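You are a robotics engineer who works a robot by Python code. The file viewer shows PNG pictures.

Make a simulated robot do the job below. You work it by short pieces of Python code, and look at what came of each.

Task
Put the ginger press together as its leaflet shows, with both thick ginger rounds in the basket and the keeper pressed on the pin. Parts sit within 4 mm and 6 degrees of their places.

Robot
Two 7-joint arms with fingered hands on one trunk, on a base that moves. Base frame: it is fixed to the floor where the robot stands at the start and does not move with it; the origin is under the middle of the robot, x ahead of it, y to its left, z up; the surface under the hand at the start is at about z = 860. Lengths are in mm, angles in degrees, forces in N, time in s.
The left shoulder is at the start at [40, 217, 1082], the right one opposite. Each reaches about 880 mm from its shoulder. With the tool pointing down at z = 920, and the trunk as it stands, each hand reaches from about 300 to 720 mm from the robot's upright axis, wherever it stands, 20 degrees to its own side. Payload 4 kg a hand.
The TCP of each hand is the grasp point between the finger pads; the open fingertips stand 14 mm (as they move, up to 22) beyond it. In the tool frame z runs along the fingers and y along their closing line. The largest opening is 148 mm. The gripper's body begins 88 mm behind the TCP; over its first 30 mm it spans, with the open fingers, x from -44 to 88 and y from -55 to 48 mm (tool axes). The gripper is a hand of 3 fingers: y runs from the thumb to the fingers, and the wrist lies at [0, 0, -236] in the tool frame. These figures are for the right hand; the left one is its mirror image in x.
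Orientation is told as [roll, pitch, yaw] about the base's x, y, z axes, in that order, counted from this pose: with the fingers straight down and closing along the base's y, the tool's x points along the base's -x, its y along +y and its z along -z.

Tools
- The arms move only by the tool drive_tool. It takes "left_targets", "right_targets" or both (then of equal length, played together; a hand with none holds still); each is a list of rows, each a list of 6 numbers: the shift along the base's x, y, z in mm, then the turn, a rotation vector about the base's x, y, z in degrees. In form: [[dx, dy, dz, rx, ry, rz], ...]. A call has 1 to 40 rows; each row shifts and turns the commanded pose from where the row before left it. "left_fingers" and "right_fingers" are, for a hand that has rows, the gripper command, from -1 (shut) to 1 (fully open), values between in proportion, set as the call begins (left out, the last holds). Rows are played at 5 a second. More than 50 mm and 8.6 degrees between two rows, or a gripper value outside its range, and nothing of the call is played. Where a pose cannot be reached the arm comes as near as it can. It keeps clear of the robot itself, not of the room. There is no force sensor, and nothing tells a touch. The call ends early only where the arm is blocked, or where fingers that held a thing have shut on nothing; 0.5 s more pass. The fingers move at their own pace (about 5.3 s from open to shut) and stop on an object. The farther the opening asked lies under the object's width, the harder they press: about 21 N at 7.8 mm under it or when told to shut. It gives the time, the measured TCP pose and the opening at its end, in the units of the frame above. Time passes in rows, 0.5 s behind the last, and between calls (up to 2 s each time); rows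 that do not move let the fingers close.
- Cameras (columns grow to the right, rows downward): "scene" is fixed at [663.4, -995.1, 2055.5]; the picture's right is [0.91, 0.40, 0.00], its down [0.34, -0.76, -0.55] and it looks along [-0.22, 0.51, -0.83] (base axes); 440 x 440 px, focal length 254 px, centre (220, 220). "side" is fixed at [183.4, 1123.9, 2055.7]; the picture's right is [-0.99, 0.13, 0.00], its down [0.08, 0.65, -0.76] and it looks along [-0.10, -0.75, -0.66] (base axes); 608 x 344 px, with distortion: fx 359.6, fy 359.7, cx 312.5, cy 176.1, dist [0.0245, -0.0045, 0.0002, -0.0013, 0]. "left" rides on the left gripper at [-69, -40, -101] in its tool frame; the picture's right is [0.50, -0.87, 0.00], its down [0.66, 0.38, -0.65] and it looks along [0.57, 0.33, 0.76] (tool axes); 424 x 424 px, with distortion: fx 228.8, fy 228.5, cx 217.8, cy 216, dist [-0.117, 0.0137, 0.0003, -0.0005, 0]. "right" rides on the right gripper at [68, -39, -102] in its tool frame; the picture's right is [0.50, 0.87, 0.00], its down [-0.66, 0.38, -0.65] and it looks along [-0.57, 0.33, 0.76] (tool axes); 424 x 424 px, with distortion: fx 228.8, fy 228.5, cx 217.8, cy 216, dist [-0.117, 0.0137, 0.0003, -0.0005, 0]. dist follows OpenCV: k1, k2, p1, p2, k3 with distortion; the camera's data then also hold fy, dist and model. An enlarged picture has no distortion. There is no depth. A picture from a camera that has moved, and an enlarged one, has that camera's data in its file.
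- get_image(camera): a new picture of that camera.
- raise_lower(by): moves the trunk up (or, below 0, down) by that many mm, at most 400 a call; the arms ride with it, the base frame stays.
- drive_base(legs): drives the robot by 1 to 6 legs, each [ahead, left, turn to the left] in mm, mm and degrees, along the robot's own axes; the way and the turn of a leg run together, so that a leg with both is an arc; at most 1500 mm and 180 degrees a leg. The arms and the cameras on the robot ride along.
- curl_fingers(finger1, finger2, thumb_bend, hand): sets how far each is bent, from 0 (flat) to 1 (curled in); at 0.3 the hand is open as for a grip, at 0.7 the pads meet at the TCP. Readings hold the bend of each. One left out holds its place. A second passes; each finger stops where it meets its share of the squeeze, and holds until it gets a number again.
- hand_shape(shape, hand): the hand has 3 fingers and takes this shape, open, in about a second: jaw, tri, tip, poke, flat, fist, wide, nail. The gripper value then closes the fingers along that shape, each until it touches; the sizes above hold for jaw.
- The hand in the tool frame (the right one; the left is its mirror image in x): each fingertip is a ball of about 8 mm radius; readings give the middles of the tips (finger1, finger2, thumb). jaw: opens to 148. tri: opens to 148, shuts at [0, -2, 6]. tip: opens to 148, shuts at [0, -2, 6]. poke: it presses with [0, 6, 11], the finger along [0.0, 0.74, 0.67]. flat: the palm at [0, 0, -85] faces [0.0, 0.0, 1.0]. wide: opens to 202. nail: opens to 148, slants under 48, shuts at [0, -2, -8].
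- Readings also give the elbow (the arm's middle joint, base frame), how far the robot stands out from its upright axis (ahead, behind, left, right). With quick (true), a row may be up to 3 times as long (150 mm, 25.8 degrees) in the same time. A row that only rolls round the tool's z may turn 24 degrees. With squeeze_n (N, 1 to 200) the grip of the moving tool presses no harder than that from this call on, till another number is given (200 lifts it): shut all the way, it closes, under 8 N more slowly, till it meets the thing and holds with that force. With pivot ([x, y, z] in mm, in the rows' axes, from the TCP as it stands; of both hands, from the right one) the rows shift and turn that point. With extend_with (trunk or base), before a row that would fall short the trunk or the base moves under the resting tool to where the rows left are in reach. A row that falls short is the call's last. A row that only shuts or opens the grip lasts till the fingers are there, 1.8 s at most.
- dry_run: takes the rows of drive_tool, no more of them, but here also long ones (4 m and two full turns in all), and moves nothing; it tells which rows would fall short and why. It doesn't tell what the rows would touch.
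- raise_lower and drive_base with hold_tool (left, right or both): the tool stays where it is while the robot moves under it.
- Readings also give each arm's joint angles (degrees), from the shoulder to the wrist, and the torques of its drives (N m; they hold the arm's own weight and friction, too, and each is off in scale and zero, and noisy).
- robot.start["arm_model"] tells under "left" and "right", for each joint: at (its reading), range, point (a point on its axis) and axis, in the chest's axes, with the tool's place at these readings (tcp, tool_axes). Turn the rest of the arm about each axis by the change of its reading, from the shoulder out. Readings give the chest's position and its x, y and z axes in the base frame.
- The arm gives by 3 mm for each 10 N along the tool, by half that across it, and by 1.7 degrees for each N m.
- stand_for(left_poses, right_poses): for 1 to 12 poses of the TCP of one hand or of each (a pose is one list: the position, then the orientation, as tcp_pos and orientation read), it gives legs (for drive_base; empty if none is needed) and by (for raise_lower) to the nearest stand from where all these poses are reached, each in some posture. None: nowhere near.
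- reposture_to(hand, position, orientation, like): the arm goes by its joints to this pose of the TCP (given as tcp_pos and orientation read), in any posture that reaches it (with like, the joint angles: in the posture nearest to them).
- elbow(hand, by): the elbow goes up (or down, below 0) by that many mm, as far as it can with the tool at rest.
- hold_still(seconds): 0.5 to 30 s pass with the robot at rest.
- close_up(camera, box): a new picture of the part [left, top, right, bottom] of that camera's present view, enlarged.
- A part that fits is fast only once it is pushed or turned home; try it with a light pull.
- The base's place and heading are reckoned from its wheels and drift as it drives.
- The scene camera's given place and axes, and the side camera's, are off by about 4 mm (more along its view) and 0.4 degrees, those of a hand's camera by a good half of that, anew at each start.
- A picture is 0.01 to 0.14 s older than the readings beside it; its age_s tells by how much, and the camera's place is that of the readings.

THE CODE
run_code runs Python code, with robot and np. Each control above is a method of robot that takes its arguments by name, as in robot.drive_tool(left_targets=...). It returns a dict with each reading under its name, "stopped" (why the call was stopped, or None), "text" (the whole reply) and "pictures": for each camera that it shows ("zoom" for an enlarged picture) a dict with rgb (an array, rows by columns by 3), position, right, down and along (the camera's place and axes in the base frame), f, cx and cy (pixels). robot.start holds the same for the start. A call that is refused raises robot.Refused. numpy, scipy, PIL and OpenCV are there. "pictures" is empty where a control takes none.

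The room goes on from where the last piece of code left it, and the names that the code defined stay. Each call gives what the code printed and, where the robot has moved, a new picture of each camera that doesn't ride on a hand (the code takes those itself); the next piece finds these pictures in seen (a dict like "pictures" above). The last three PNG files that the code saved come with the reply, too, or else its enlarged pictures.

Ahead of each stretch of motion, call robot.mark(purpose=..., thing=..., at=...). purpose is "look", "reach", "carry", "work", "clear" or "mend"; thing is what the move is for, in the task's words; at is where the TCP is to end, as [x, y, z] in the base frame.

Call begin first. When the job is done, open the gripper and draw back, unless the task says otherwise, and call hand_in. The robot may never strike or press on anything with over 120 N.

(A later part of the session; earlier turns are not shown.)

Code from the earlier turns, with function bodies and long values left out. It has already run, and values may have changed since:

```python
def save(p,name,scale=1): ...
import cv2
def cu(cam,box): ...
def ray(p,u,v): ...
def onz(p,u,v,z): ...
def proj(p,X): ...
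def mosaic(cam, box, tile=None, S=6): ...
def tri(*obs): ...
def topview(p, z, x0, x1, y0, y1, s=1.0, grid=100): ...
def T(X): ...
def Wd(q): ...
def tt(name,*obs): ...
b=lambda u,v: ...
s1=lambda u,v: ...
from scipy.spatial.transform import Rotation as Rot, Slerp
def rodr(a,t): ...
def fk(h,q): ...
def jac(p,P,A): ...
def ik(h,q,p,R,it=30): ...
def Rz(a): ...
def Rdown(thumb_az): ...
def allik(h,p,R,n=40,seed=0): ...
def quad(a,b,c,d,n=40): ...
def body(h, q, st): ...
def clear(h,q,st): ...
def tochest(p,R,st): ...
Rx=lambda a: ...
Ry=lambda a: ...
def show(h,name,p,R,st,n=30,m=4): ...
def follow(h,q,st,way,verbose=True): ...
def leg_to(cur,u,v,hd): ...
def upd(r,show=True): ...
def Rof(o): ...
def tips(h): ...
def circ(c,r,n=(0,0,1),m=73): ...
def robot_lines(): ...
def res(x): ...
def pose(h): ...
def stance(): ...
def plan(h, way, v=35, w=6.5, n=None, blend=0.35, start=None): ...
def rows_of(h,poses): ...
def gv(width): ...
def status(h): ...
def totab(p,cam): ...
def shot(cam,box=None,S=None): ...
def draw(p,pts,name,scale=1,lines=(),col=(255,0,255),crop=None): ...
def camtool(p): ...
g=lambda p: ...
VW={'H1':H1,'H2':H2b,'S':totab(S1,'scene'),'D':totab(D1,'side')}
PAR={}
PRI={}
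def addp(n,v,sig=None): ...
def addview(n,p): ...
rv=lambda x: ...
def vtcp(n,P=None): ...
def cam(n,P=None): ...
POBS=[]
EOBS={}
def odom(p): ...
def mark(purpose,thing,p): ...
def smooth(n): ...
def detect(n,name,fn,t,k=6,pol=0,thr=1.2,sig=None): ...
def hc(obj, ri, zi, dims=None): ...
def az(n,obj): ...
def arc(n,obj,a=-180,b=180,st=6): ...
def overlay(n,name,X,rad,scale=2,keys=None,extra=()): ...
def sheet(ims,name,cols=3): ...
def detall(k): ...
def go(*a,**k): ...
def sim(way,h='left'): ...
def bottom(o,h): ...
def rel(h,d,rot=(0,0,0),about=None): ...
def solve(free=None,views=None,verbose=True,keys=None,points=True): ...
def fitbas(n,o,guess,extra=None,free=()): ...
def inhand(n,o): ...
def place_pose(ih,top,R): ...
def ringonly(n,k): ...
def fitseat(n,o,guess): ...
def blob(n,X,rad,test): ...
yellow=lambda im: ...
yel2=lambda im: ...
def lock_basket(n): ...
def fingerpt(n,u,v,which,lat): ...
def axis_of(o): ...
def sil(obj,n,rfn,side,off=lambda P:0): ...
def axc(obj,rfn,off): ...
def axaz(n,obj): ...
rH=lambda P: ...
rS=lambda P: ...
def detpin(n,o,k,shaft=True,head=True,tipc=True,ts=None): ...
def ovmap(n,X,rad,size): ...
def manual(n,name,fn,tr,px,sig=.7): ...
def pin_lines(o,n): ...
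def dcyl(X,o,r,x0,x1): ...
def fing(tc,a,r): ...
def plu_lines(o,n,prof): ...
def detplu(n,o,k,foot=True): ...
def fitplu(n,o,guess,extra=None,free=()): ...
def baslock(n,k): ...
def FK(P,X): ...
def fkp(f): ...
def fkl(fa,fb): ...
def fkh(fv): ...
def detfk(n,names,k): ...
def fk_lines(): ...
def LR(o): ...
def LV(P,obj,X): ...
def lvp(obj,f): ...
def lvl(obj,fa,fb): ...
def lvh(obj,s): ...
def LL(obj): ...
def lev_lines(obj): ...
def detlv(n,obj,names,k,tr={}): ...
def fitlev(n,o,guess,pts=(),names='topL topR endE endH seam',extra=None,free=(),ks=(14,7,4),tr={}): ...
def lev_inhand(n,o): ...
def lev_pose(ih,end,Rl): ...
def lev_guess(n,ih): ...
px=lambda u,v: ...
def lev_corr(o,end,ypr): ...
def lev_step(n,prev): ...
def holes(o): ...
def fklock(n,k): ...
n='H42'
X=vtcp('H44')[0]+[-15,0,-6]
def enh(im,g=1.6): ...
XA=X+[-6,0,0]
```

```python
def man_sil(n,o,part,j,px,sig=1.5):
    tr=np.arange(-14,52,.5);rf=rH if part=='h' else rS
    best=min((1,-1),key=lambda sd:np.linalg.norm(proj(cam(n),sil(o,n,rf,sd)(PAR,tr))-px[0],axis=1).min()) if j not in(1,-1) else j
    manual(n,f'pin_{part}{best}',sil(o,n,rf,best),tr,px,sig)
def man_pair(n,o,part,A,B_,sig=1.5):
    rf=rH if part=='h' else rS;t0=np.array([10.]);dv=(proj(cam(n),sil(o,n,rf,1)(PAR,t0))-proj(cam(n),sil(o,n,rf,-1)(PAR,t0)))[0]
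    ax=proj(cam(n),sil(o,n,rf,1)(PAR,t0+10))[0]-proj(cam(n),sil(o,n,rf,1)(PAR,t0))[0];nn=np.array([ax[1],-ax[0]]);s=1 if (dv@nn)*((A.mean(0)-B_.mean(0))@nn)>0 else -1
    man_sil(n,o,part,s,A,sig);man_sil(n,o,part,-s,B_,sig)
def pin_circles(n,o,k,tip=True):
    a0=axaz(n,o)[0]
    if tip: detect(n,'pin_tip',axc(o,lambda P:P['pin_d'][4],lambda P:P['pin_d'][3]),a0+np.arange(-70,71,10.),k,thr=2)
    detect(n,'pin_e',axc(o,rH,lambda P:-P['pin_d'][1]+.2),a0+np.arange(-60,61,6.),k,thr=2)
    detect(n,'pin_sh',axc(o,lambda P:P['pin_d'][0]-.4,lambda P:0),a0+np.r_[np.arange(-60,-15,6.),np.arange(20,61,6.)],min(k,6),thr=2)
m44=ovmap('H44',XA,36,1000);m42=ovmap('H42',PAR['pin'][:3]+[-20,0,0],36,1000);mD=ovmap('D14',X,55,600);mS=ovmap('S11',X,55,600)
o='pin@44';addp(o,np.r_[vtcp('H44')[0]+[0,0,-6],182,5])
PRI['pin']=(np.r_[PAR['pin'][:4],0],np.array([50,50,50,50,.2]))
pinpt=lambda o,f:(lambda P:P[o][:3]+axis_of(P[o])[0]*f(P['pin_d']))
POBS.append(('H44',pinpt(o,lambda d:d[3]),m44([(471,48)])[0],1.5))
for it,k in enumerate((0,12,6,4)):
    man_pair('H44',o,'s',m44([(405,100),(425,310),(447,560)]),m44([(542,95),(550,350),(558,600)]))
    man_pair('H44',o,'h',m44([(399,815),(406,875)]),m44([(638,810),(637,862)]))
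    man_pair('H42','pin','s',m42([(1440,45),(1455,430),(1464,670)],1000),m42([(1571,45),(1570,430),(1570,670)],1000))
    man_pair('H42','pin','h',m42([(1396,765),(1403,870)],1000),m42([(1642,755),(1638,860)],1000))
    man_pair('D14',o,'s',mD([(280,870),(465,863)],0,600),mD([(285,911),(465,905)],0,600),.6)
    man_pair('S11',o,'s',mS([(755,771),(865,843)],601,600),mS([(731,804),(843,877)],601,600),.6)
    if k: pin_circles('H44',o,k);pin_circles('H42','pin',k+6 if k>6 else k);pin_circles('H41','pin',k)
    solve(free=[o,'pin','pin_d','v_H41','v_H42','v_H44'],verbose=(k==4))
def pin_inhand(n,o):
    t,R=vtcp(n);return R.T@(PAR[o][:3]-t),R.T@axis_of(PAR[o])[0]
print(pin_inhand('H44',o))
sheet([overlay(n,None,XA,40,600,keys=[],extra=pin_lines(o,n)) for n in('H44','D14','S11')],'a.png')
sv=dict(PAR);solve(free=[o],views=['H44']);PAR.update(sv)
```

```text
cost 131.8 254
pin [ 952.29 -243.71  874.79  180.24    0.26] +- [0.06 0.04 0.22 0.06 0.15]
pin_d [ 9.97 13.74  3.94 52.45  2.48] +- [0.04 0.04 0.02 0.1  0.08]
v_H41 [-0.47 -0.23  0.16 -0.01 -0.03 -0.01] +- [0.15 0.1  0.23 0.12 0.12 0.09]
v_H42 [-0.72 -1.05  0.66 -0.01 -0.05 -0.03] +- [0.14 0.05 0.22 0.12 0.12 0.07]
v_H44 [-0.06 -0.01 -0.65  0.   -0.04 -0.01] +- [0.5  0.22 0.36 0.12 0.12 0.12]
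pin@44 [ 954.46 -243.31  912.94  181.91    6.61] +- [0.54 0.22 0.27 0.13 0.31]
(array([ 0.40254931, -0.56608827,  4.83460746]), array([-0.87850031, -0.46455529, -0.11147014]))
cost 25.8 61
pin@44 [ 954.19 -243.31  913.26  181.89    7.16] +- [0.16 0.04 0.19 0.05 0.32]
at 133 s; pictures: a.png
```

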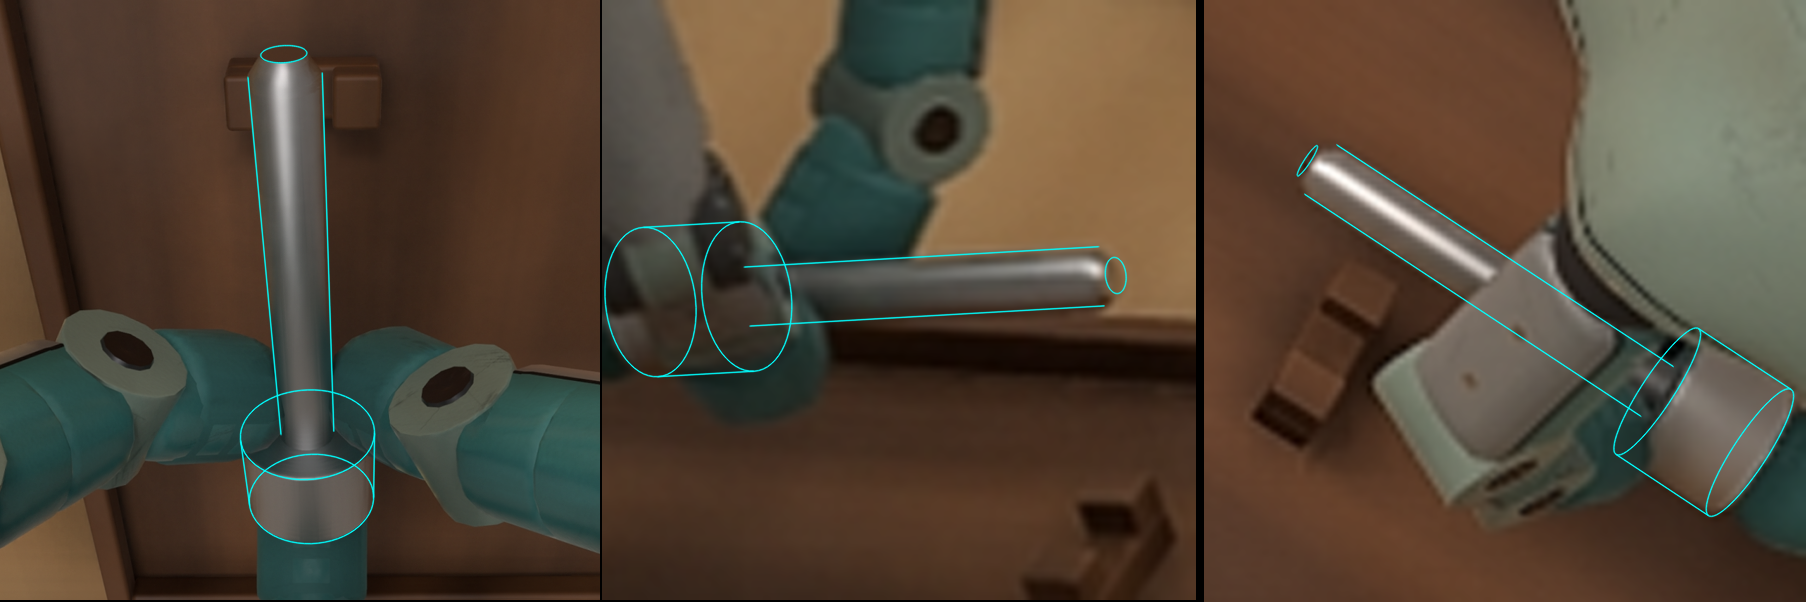

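```python
fd=PAR['fk_d'];HIN=FK(PAR,[fd[5],-fd[1],-fd[4]]);HOUT=FK(PAR,[fd[5],fd[1],-fd[4]]);AX=Rz(PAR['fk'][3])@[0,1,0]
ihp=pin_inhand('H44','pin@44')
def pin_pose(ih,tip,R):
    a=R@ih[1];c=np.cross(a,AX);R=Rot.from_rotvec(c/np.linalg.norm(c)*np.arcsin(np.linalg.norm(c))).as_matrix()@R
    return np.array(tip)-AX*PAR['pin_d'][3]-R@ih[0],R
pf,Rf=pin_pose(ihp,HIN-9*AX,Rdown(27.5));pf=pf+[1.3,0,-1.2];print(HIN,pf)
way=[((955,-260,1010),Rdown(105)),((950,-340,1060),Rdown(70)),(pf+[0,-8,62],Rf),(pf+[0,-3,25],Rf),(pf,Rf)]
sim(way+[(pf+40*AX,Rf)])
go('left',way,v=28,w=7)
n='H45';addview(n,shot('left',[0,0,424,360],6));addview('D15',shot('side',[120,100,221,157]));addview('S12',shot('scene',[245,275,318,348]))
def pin_guess(n,ih):
    t,R=vtcp(n);a=R@ih[1];return np.r_[t+R@ih[0],np.degrees(np.arctan2(a[1],a[0])),np.degrees(np.arcsin(a[2]))]
o='pin@45';addp(o,pin_guess(n,ihp));print(PAR[o])
XB=PAR[o][:3]+30*AX
sheet([overlay(m,None,XB,52,700,keys=[],extra=pin_lines(o,m)+(fk_lines() if m==n else [])) for m in(n,'D15','S12')],'a.png')
```

```text
[ 947.32401039 -456.36355352  989.02641989] [ 947.13785508 -517.16881943  992.62098474]
0          [  61   98  -81   83 -108   84  129] elbow [ 757.  -83. 1333.] 58 wall tofu 146 err 0.0
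1          [  64   91  -68   84 -122  103   95] elbow [ 776. -122. 1317.] 60 wall tofu 137 err 0.0
2          [  73   68  -68   69 -129  106   58] elbow [ 800. -262. 1279.] 65 wall tofu 152 err 0.0
3          [  67   68  -67   69 -126  100   60] elbow [ 799. -258. 1264.] 66 wall tofu 142 err 0.0
4          [  64   67  -66   68 -125   96   61] elbow [ 797. -257. 1253.] 66 wall tofu 136 err 0.0
5          [  60   73  -65   73 -122   93   62] elbow [ 796. -219. 1261.] 66 wall tofu 125 err 0.0
left t 137.8 tcp [ 944.2 -518.1  991.7] off [-3.  -0.9 -0.9] [ 0.05  0.   -0.14] w 16.2 tips [[-10.2, 5.2, 5.0], [16.3, 8.9, 6.1], [0.6, -11.4, 4.5]] 
   q [66.4, 68.5, -71.1, 69.4, -121.8, 93.5, 62.6] elbow [ 798. -250. 1262.] tau [16.45, 5.14, 5.04, 1.05, 0.18, -0.09, 0.05] chest [166.3, -359.4, 1315.8] base [158.9, -355.5, -75.1]
[ 945.48020622 -518.15376793  987.09265721   89.12839219    0.02404496]
at 138 s; pictures: scene, side
```

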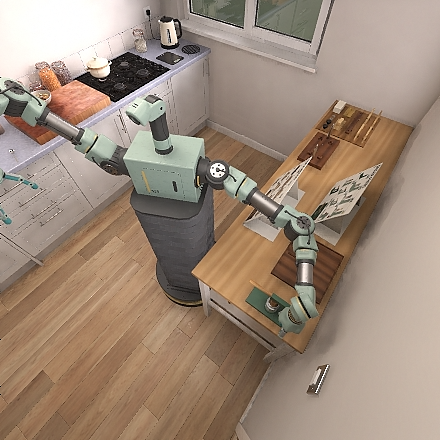

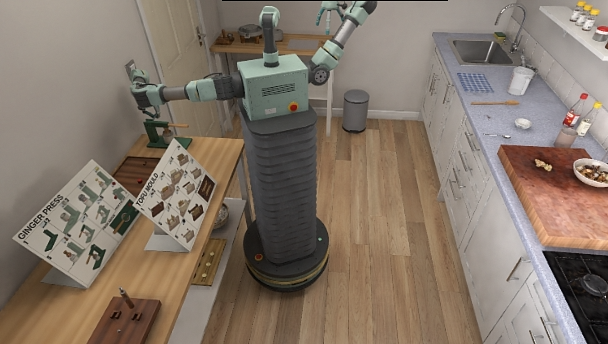

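View /workdir/runs/start0/a.png

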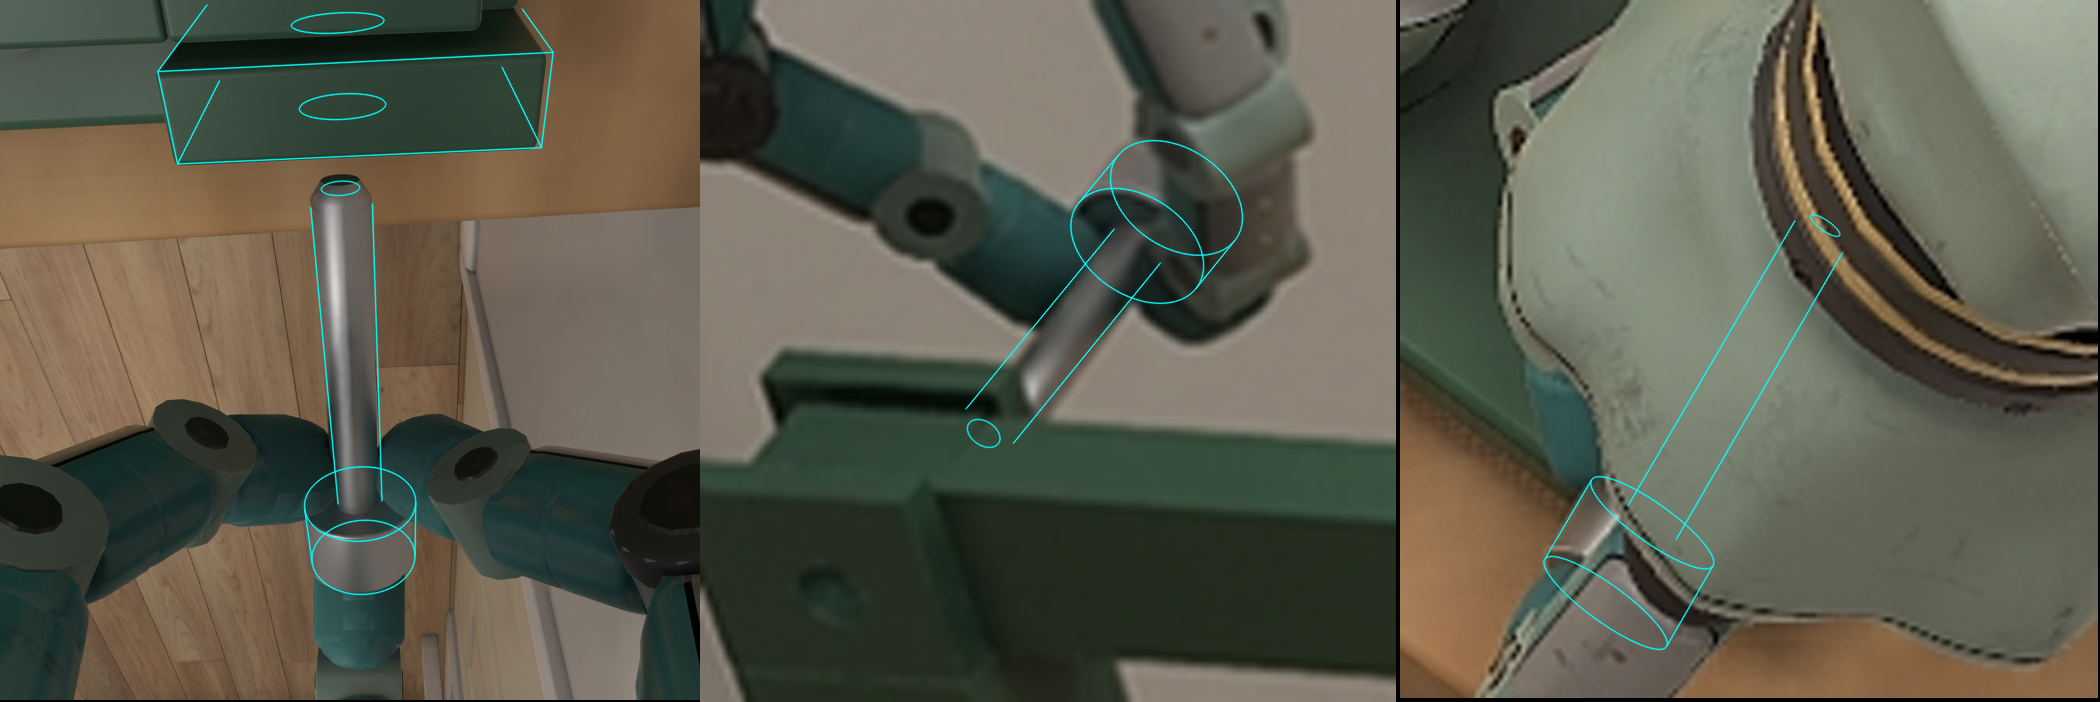

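```python
def toplock(n,k,names='topRo topRi endRb endRf'):
    detfk(n,names,k)
    F=LL('lev@39');detect(n,'lv_topR',F['topR'],np.linspace(.02,.5,24),k);detect(n,'lv_endE',F['endE'],np.linspace(.1,.9,12),k)
def pinsil(n,o,k,ts=np.arange(17,49,1.),pol=0):
    for sd in(1,-1): detect(n,f'pin_s{sd}',sil(o,n,rS,sd),ts,k,thr=.8)
def fitpin(n,o,dn=None,ts=np.arange(17,49,1.),tip=True,names='topRo topRi endRb endRf'):
    for k in(20,10,5):
        toplock(n,k,names);solve(free=['v_'+n],views=[n],keys=['fk','lv'],verbose=(k==5))
    addp(o,pin_guess(n,ihp),[2,2,1,3,3])
    for k in(20,10,5,4):
        pin_circles(n,o,k,tip);pinsil(n,o,min(k,6),ts)
        for sd in(1,-1): detect(n,f'pin_h{sd}',sil(o,n,rH,sd),np.arange(-12,-4,1.),min(k,6),thr=.8)
        solve(free=[o],views=[n],verbose=(k==4))
def pinrep(o):
    a=axis_of(PAR[o])[0];tp=PAR[o][:3]+a*PAR['pin_d'][3];Rk=Rz(PAR['fk'][3]);print('tip - hole',((tp-HIN)@Rk).round(2),'shoulder - hole',((PAR[o][:3]-HIN)@Rk).round(2));return tp
fitpin(n,o);pinrep(o)
for k in(3,2):
    pinsil('D15',o,k,np.arange(16,36,1.));solve(free=[o,'v_'+n],views=[n,'D15'],verbose=(k==2))
pinrep(o)
sheet([overlay(n,None,XB,45,800),overlay('D15',None,XB+10*AX,52,800,extra=fk_lines())],'p1.png')
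```

```text
cost 39.2 78
v_H45 [ 0.4   0.29  0.46  0.06 -0.01 -0.02] +- [0.05 0.03 0.13 0.11 0.12 0.03]
cost 107.3 127
pin@45 [ 945.76 -516.71  988.19   89.09   -0.5 ] +- [0.02 0.16 0.15 0.04 0.31]
tip - hole [-0.63 -7.92 -1.3 ] shoulder - hole [ -0.77 -60.36  -0.84]
cost 166.5 245
v_H45 [ 0.38  0.3   0.38  0.12  0.03 -0.04] +- [0.05 0.03 0.13 0.11 0.11 0.03]
pin@45 [ 945.71 -517.68  987.09   89.19   -2.37] +- [0.06 0.12 0.15 0.05 0.28]
tip - hole [-0.75 -8.93 -4.11] shoulder - hole [ -0.81 -61.33  -1.94]
at 138 s; pictures: p1.png
```

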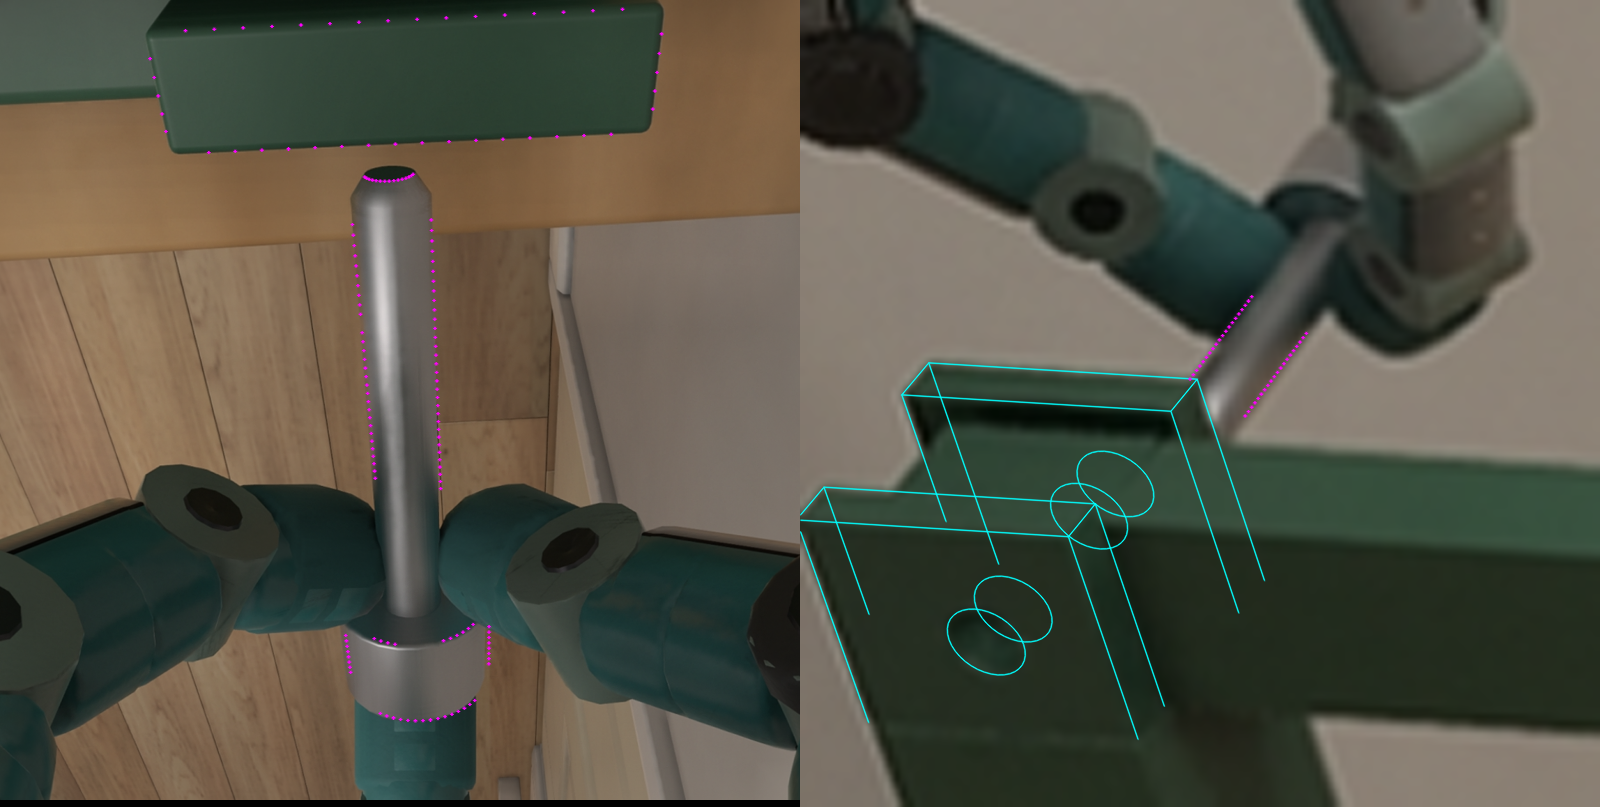

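```python
def rawcrop(n,u0,v0,w,h,s):
    p=VW[n];l=int(round(p['cx']+(u0-217.8)*6));t=int(round(p['cy']+(v0-216)*6));return cv2.resize(p['rgb'][t:t+h*6,l:l+w*6],None,fx=s,fy=s,interpolation=cv2.INTER_CUBIC),(lambda pts,ox=0,oy=0:(np.array(pts,float)+.5-[ox,oy])/s+[l,t])
ims=[];M={}
for nm,(u0,v0,w,h,s) in dict(tip=(190,62,36,24,4),head=(190,198,48,40,3)).items():
    for m in('H44','H45'):
        im,M[m,nm]=rawcrop(m,u0,v0,w,h,s);ims.append(enh(im))
sheet(ims,'p2.png',2)
```

```text
at 138 s; pictures: p2.png
```

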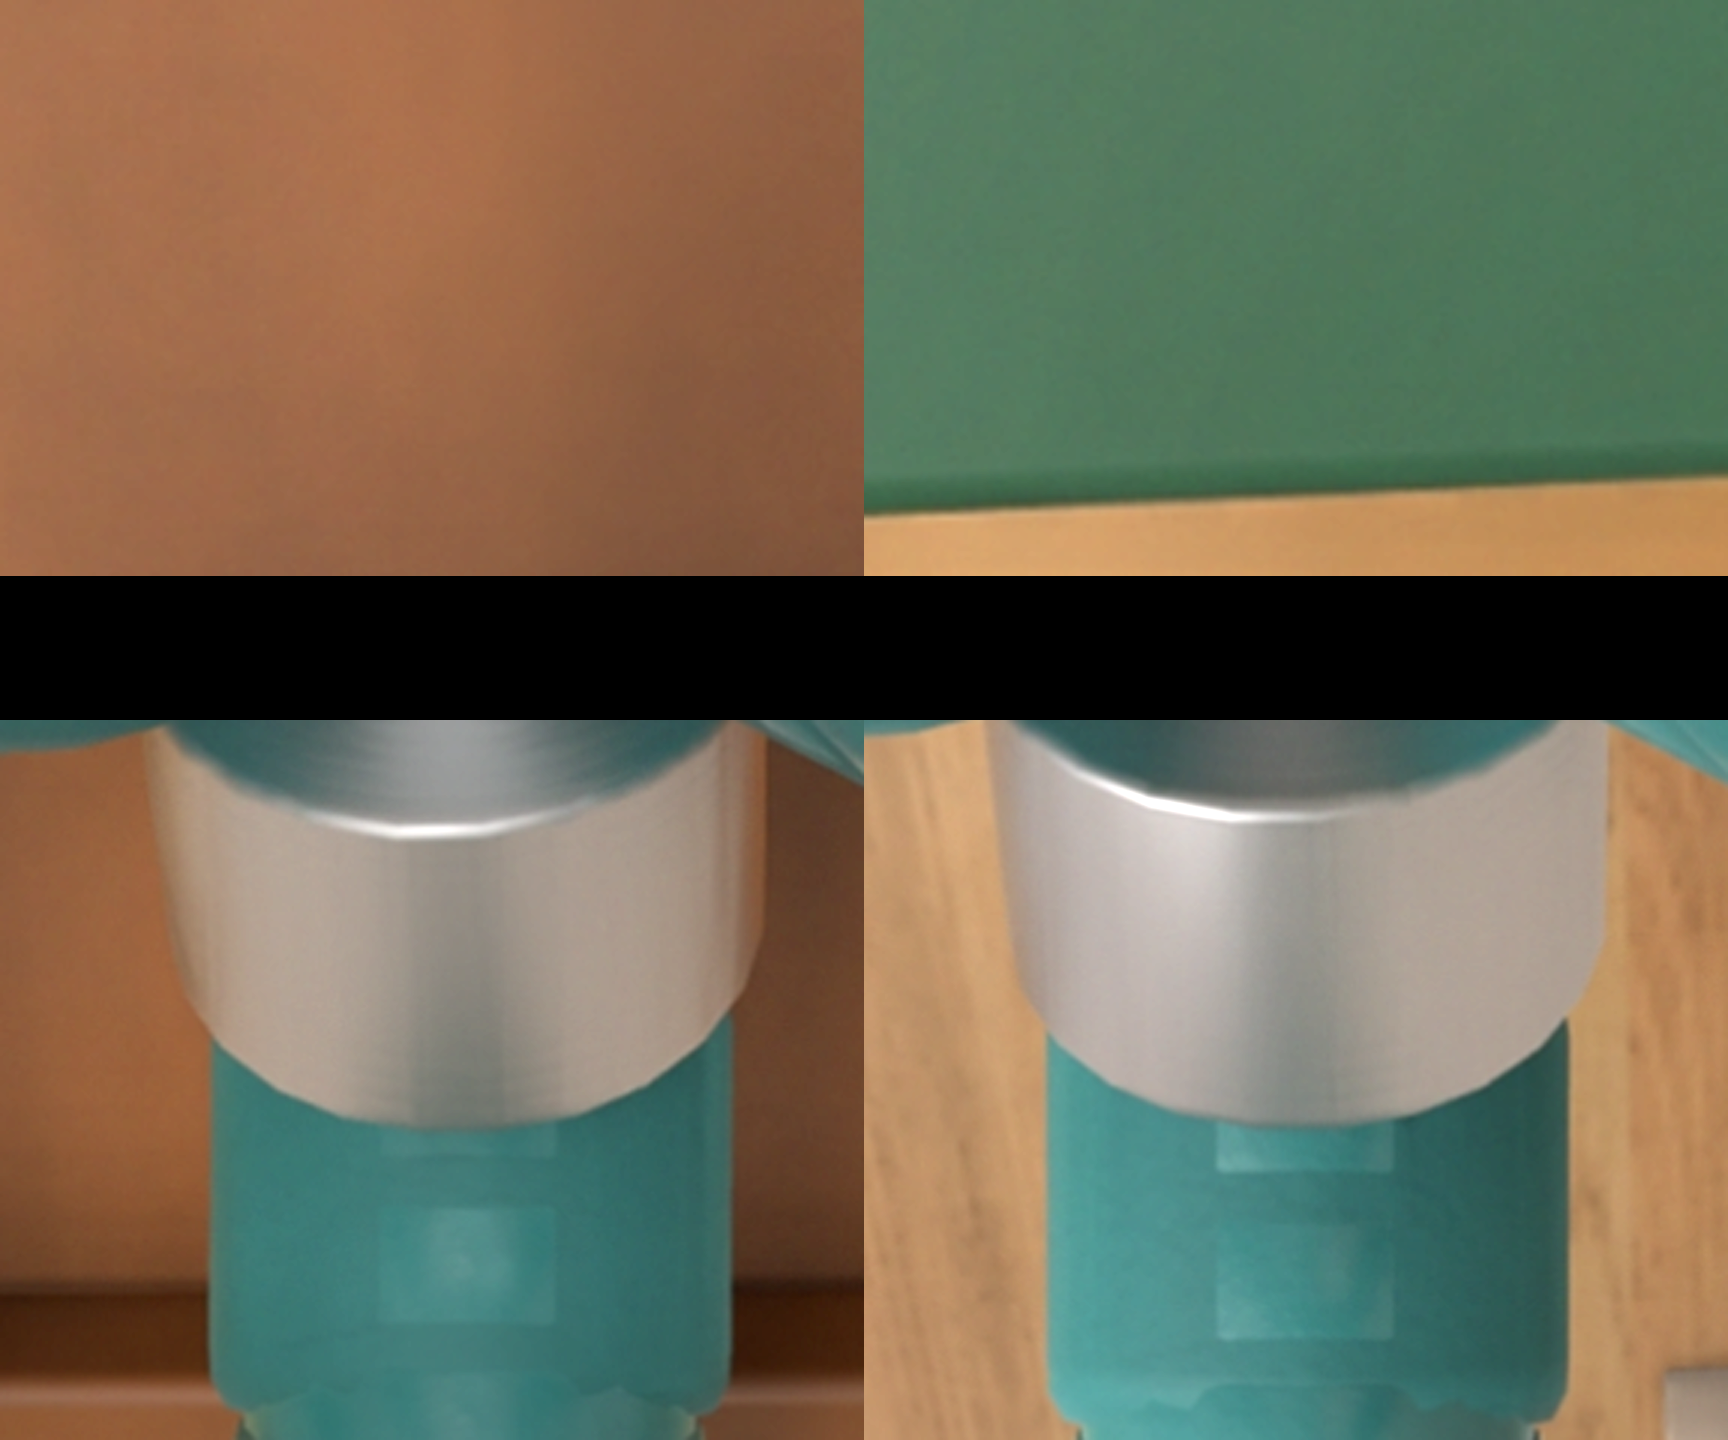

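```python
addview('H45b',shot('left',[100,0,330,300],6))
a_=rawcrop('H45',190,198,48,40,1)[0];b_=rawcrop('H45b',190,198,48,40,1)[0];print(cv2.phaseCorrelate(a_.mean(-1),b_.mean(-1)))
ims=[]
for nm,(u0,v0,w,h,s) in dict(tip=(190,84,36,24,4),mid=(190,172,48,34,3)).items():
    for m in('H44','H45'):
        im,M[m,nm]=rawcrop(m,u0,v0,w,h,s);ims.append(enh(im))
sheet(ims,'p3.png',2)
```

```text
((-0.28863163878907017, -0.4218668933520604), 1.0244019133575322)
at 138 s; pictures: p3.png
```

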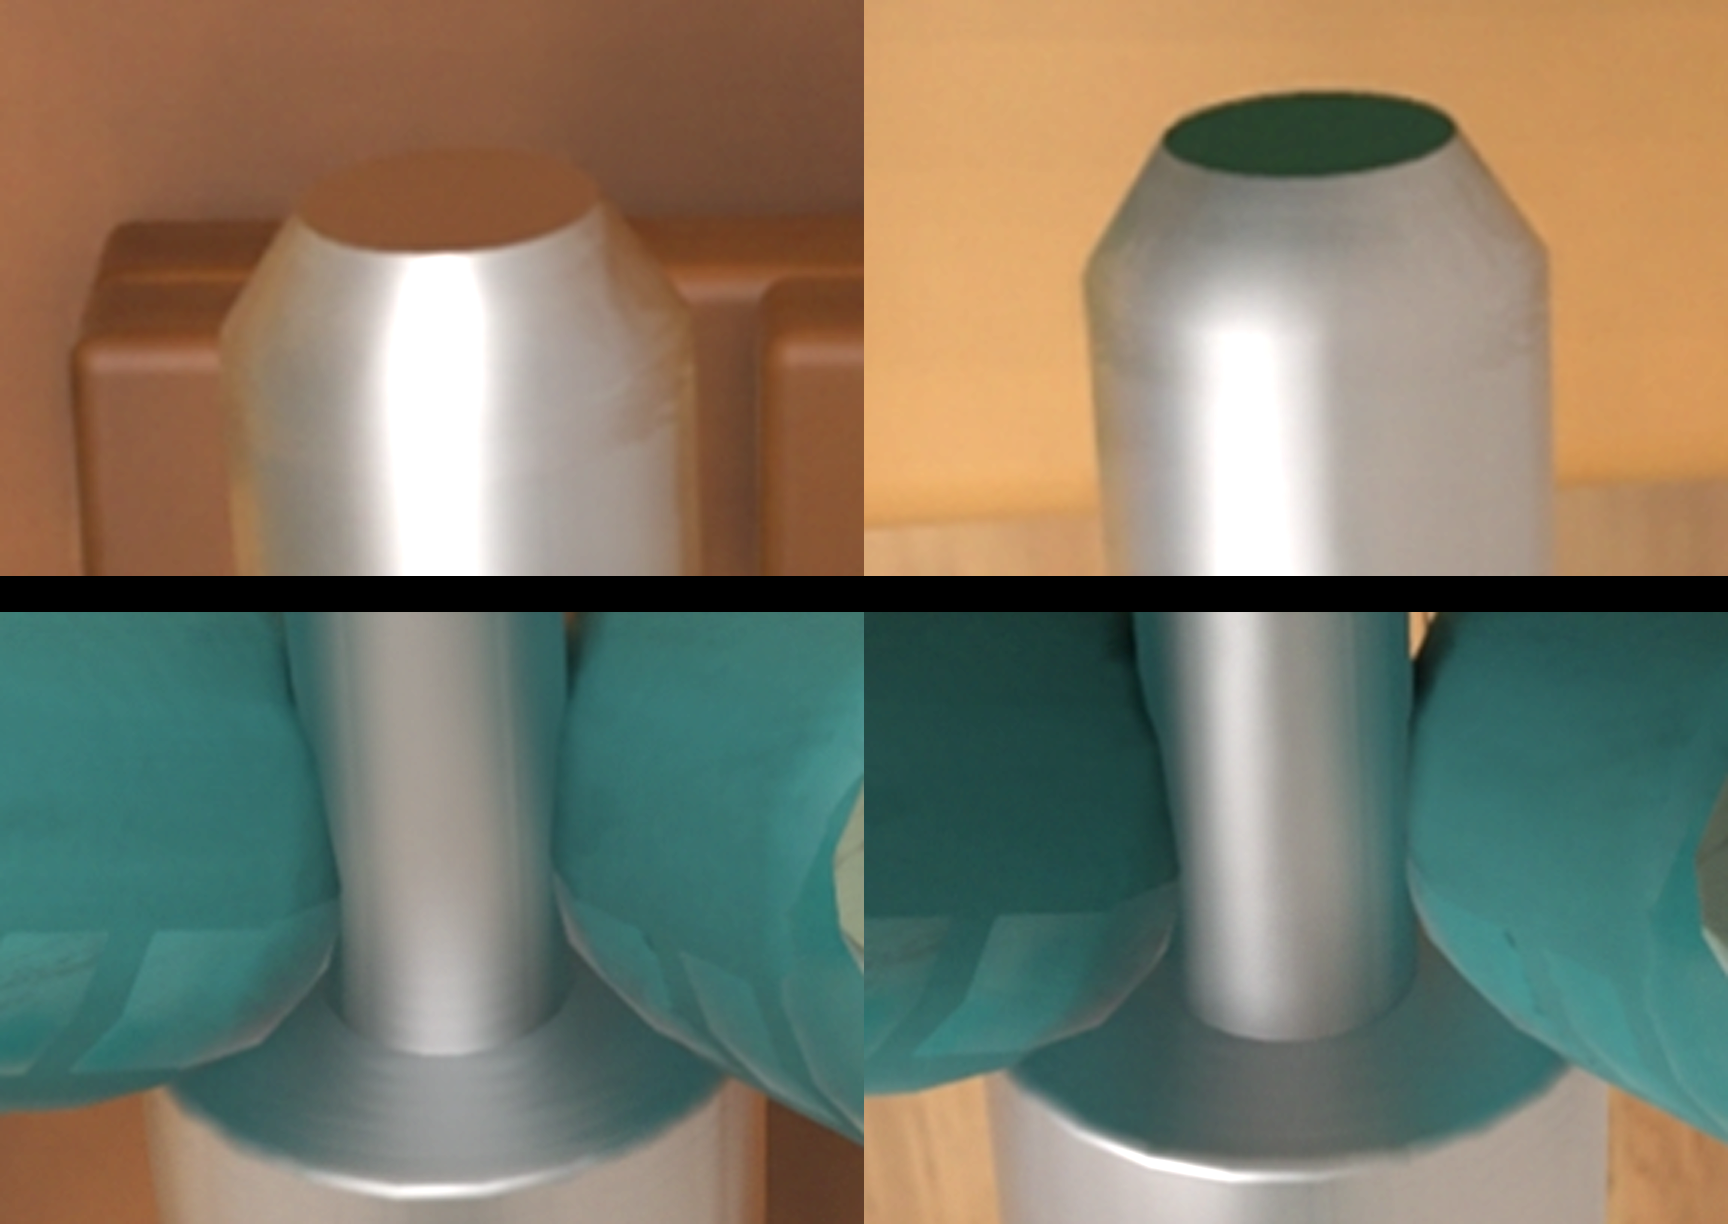

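```python
for k in [k for k in EOBS if k[0] in('H44','H45') and k[1].startswith('pin')]: del EOBS[k]
POBS[:]=[x for x in POBS if x[0]!='H44']
def pin_manual(m,o,ox,tipL,tipR,midL,midR,hL,hR,sh,en,ell):
    Mt=lambda p:M[m,'tip'](p,ox,0);Mm=lambda p:M[m,'mid'](p,ox,612);Mh=lambda p:M[m,'head'](p,ox,720)
    man_pair(m,o,'s',np.vstack([Mt(tipL),Mm(midL)]),np.vstack([Mt(tipR),Mm(midR)]),.6);man_pair(m,o,'h',Mh(hL),Mh(hR),.6)
    a0=axaz(m,o)[0];tr=a0+np.arange(-90,90,1.)
    manual(m,'pin_sh',axc(o,lambda P:P['pin_d'][0]-.4,lambda P:0),tr,Mh(sh),.6);manual(m,'pin_e',axc(o,rH,lambda P:-P['pin_d'][1]+.2),tr,Mh(en),.6)
    manual(m,'pin_tip',axc(o,lambda P:P['pin_d'][4],lambda P:P['pin_d'][3]),np.arange(0,360,1.),Mt(ell),.4)
PRI.pop('pin@45')
for it in range(3):
    pin_manual('H44','pin@44',0,[(224,350),(237,560)],[(694,330),(700,560)],[(283,625)],[(566,625)],[(146,745),(168,915)],[(767,760),(764,920)],[(450,824),(300,797),(600,788)],[(460,1128),(275,1087),(650,1084)],[(450,146),(450,253),(298,212),(602,192)])
    pin_manual('H45','pin@45',864,[(1085,300),(1102,560)],[(1549,280),(1556,560)],[(1134,625)],[(1410,625)],[(985,740),(1009,920)],[(1609,745),(1605,920)],[(1285,802),(1140,785),(1440,776)],[(1300,1128),(1115,1086),(1487,1087)],[(1310,91),(1310,177),(1163,142),(1455,127)])
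    solve(free=['pin@44','pin@45','pin','pin_d','v_H41','v_H42','v_H44','v_H45'],verbose=(it==2))
pinrep('pin@45');sv=dict(PAR);solve(free=['pin@45'],views=['H45']);pinrep('pin@45');solve(free=['pin@44'],views=['H44']);PAR.update(sv)
sheet([overlay('D15',None,XB,40,700,extra=pin_lines('pin@45','D15'),keys=[])],'p4.png')
```

```text
cost 198.1 361
pin [ 952.26 -243.71  874.82  180.24    0.32] +- [0.06 0.04 0.21 0.06 0.15]
pin_d [10.01 13.73  4.   52.35  2.5 ] +- [0.02 0.04 0.01 0.08 0.01]
v_H41 [-0.36 -0.22  0.03 -0.01 -0.03 -0.01] +- [0.13 0.1  0.22 0.12 0.12 0.09]
v_H42 [-0.61 -1.05  0.58 -0.01 -0.04 -0.03] +- [0.12 0.05 0.21 0.12 0.11 0.07]
v_H44 [-0.03  0.03 -0.28 -0.   -0.02 -0.01] +- [0.5  0.22 0.3  0.12 0.12 0.12]
pin@44 [ 954.61 -243.27  913.07  181.94    6.16] +- [0.52 0.22 0.26 0.12 0.24]
v_H45 [ 0.4   0.29  0.46  0.06 -0.01 -0.02] +- [0.05 0.03 0.13 0.11 0.11 0.03]
pin@45 [ 945.22 -517.79  987.24   88.56   -3.2 ] +- [0.07 0.14 0.17 0.04 0.25]
tip - hole [-0.67 -9.19 -4.71] shoulder - hole [ -1.3  -61.45  -1.79]
cost 16.4 25
pin@45 [ 945.22 -517.8   987.23   88.56   -3.21] +- [0.02 0.08 0.08 0.03 0.2 ]
tip - hole [-0.67 -9.19 -4.73] shoulder - hole [ -1.3  -61.46  -1.8 ]
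cost 33.8 25
pin@44 [ 954.58 -243.27  913.1   181.94    6.23] +- [0.08 0.02 0.1  0.03 0.19]
at 138 s; pictures: p4.png
```

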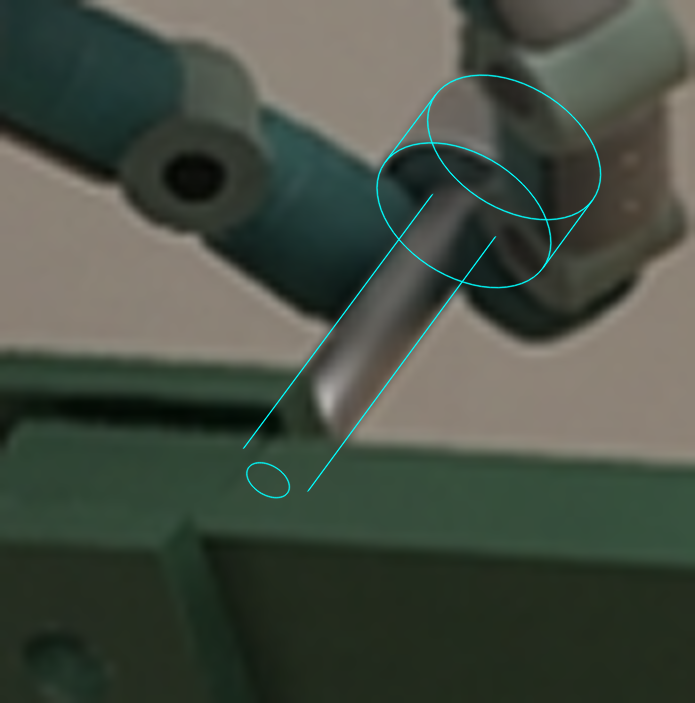

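```python
def pin_corr(o,tip,extra=(0,0,0)):
    a=axis_of(PAR[o])[0];c=np.cross(a,AX);rvv=np.degrees(c)
    sh=np.array(tip)-AX*PAR['pin_d'][3];return rel('left',sh-PAR[o][:3]+extra,rvv,PAR[o][:3])
ihp=pin_inhand('H45','pin@45')
go('left',[pin_corr('pin@45',HIN-7.5*AX,(.3,0,1.0))],n=3)
def fitpin(n,o,ts=np.arange(25,49,1.),tip=True,names='topRo topRi endRb endRf'):
    for k in(20,10,5):
        toplock(n,k,names);solve(free=['v_'+n],views=[n],keys=['fk','lv'],verbose=(k==5))
    addp(o,pin_guess(n,ihp),[2,2,1,3,3]);a0=axaz(n,o)[0]
    for k in(14,8,5,4):
        if tip: detect(n,'pin_tip',axc(o,lambda P:P['pin_d'][4],lambda P:P['pin_d'][3]),a0+(np.arange(-70,71,10.) if k>6 else np.arange(0,360,15.)),k,thr=3,sig=.8)
        detect(n,'pin_e',axc(o,rH,lambda P:-P['pin_d'][1]+.2),a0+np.arange(-54,55,6.),k,thr=2)
        detect(n,'pin_sh',axc(o,lambda P:P['pin_d'][0]-.4,lambda P:0),a0+np.arange(-54,55,6.),k,thr=3)
        pinsil(n,o,min(k,6),ts)
        solve(free=[o],views=[n],verbose=(k==4))
n='H46';o='pin@46';addview(n,shot('left',[100,0,330,300],6));addview('D16',shot('side',[120,100,221,157]))
fitpin(n,o);pinrep(o)
sheet([overlay(n,None,XB,45,900),overlay('D16',None,XB,40,700,extra=pin_lines(o,'D16'),keys=[])],'p5.png')
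```

```text
left t 139.1 tcp [ 947.9 -515.5  995.8] off [-0.8  0.3  0.4] [-0.02  0.1  -0.12] w 16.2 tips [[-10.2, 5.2, 5.0], [16.3, 8.9, 6.1], [0.6, -11.4, 4.5]] 
   q [69.0, 66.9, -73.3, 67.3, -124.8, 97.8, 61.4] elbow [ 795. -267. 1263.] tau [18.41, 4.41, 4.53, 1.13, 0.19, 0.16, 0.03] chest [166.4, -359.2, 1315.8] base [158.9, -355.5, -75.1]
cost 69.9 78
v_H46 [-0.17 -0.02  1.17  0.12  0.02 -0.06] +- [0.06 0.02 0.13 0.11 0.12 0.05]
cost 49.7 114
pin@46 [ 947.39 -515.72  991.54   89.13    0.28] +- [0.04 0.07 0.09 0.06 0.2 ]
tip - hole [ 0.95 -7.    2.77] shoulder - hole [  0.84 -59.35   2.51]
at 139 s; pictures: scene, side, p5.png
```

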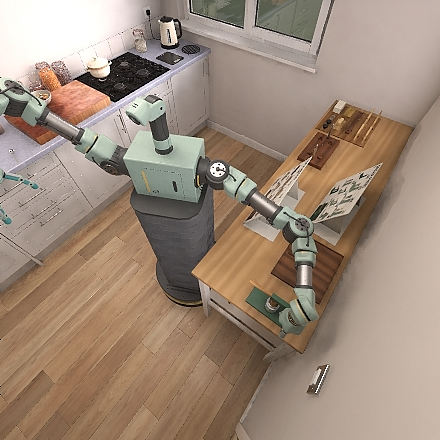

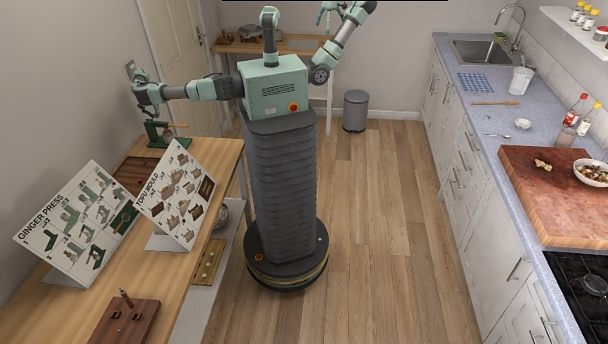

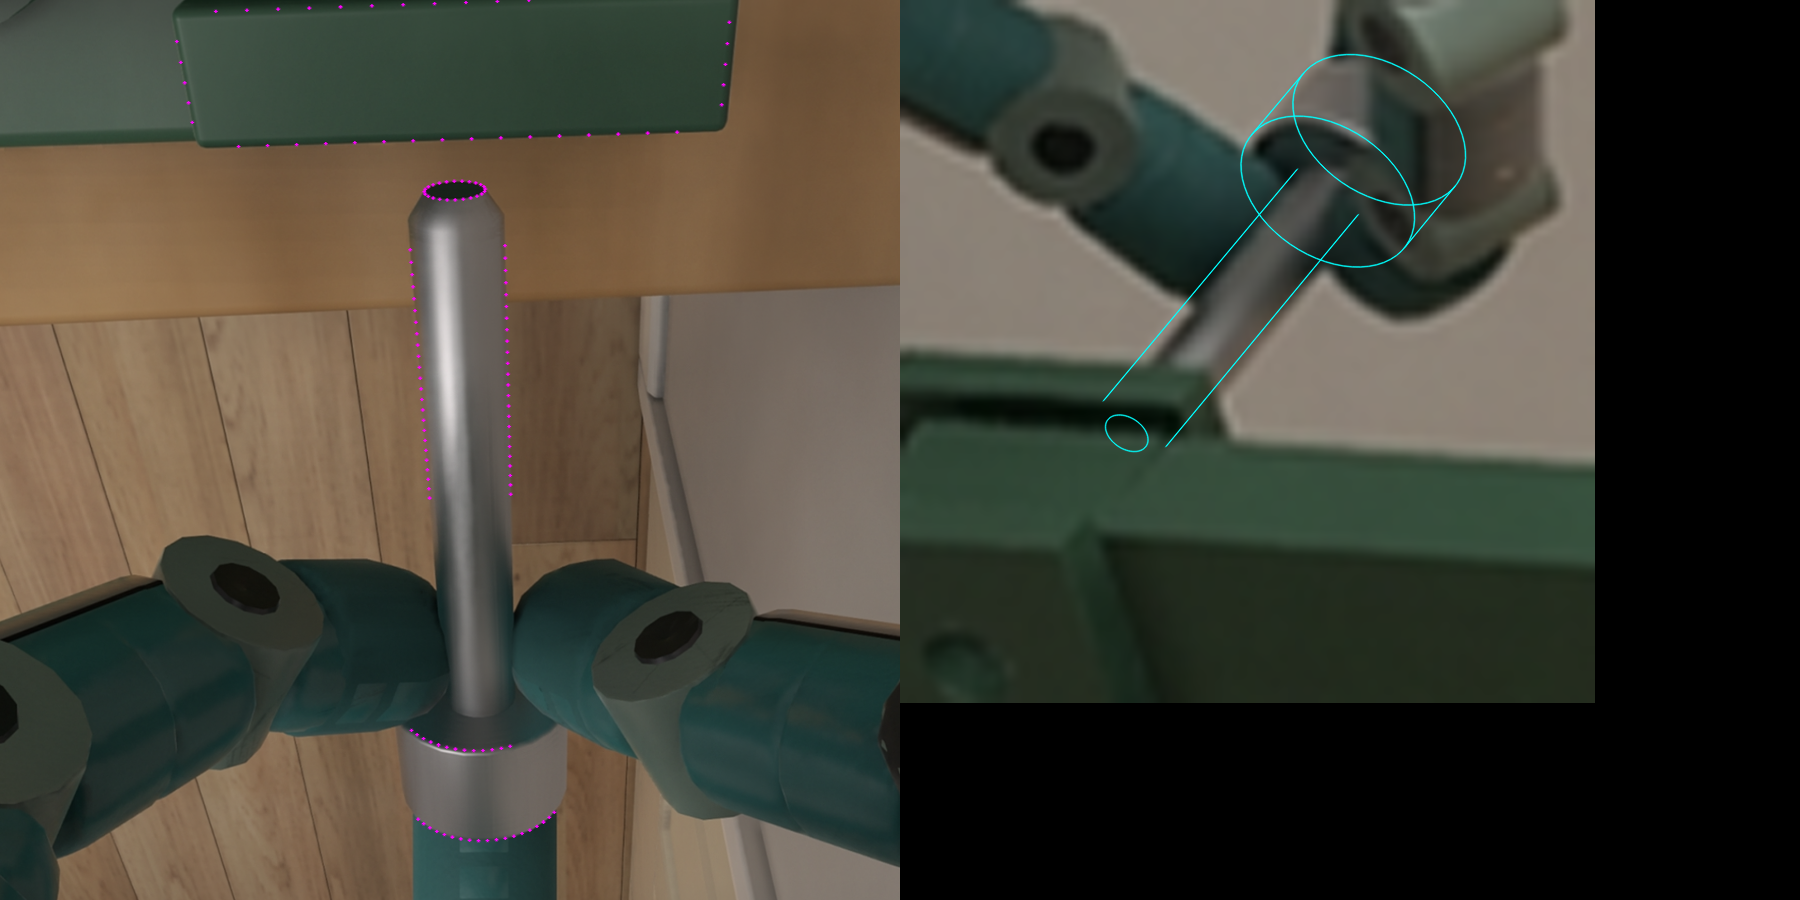

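```python
ihp=pin_inhand(n,o)
mark('work','pin',HIN-AX*20+[0,0,5])
go('left',[rel('left',[-.8,3.3,-2.6])],n=2)
n='H47';o='pin@47';addview(n,shot('left',[100,0,330,300],6));addview('D17',shot('side',[120,100,221,157]))
fitpin(n,o);pinrep(o)
sheet([overlay(n,None,XB+5*AX,45,800),overlay('D17',None,XB,40,700,extra=pin_lines(o,'D17'),keys=[])],'p6.png')
```

```text
left t 140.1 tcp [ 948.3 -512.5  991.9] off [ 0.3  0.  -0.9] [ 0.25  0.02 -0.21] w 16.2 tips [[-10.2, 5.2, 5.0], [16.3, 8.9, 6.1], [0.6, -11.4, 4.5]] 
   q [68.5, 67.3, -73.2, 67.8, -124.7, 97.3, 61.8] elbow [ 796. -261. 1266.] tau [17.61, 3.98, 4.7, 0.57, 0.19, 0.06, -0.02] chest [166.4, -359.2, 1315.8] base [158.9, -355.5, -75.1]
cost 68.3 79
v_H47 [-0.14 -0.4   1.4   0.15  0.05 -0.01] +- [0.06 0.03 0.13 0.11 0.12 0.04]
cost 49.0 99
pin@47 [ 947.16 -512.26  989.54   89.11    1.46] +- [0.04 0.13 0.14 0.07 0.27]
tip - hole [ 0.69 -3.56  1.85] shoulder - hole [  0.57 -55.89   0.52]
at 140 s; pictures: scene, side, p6.png
```

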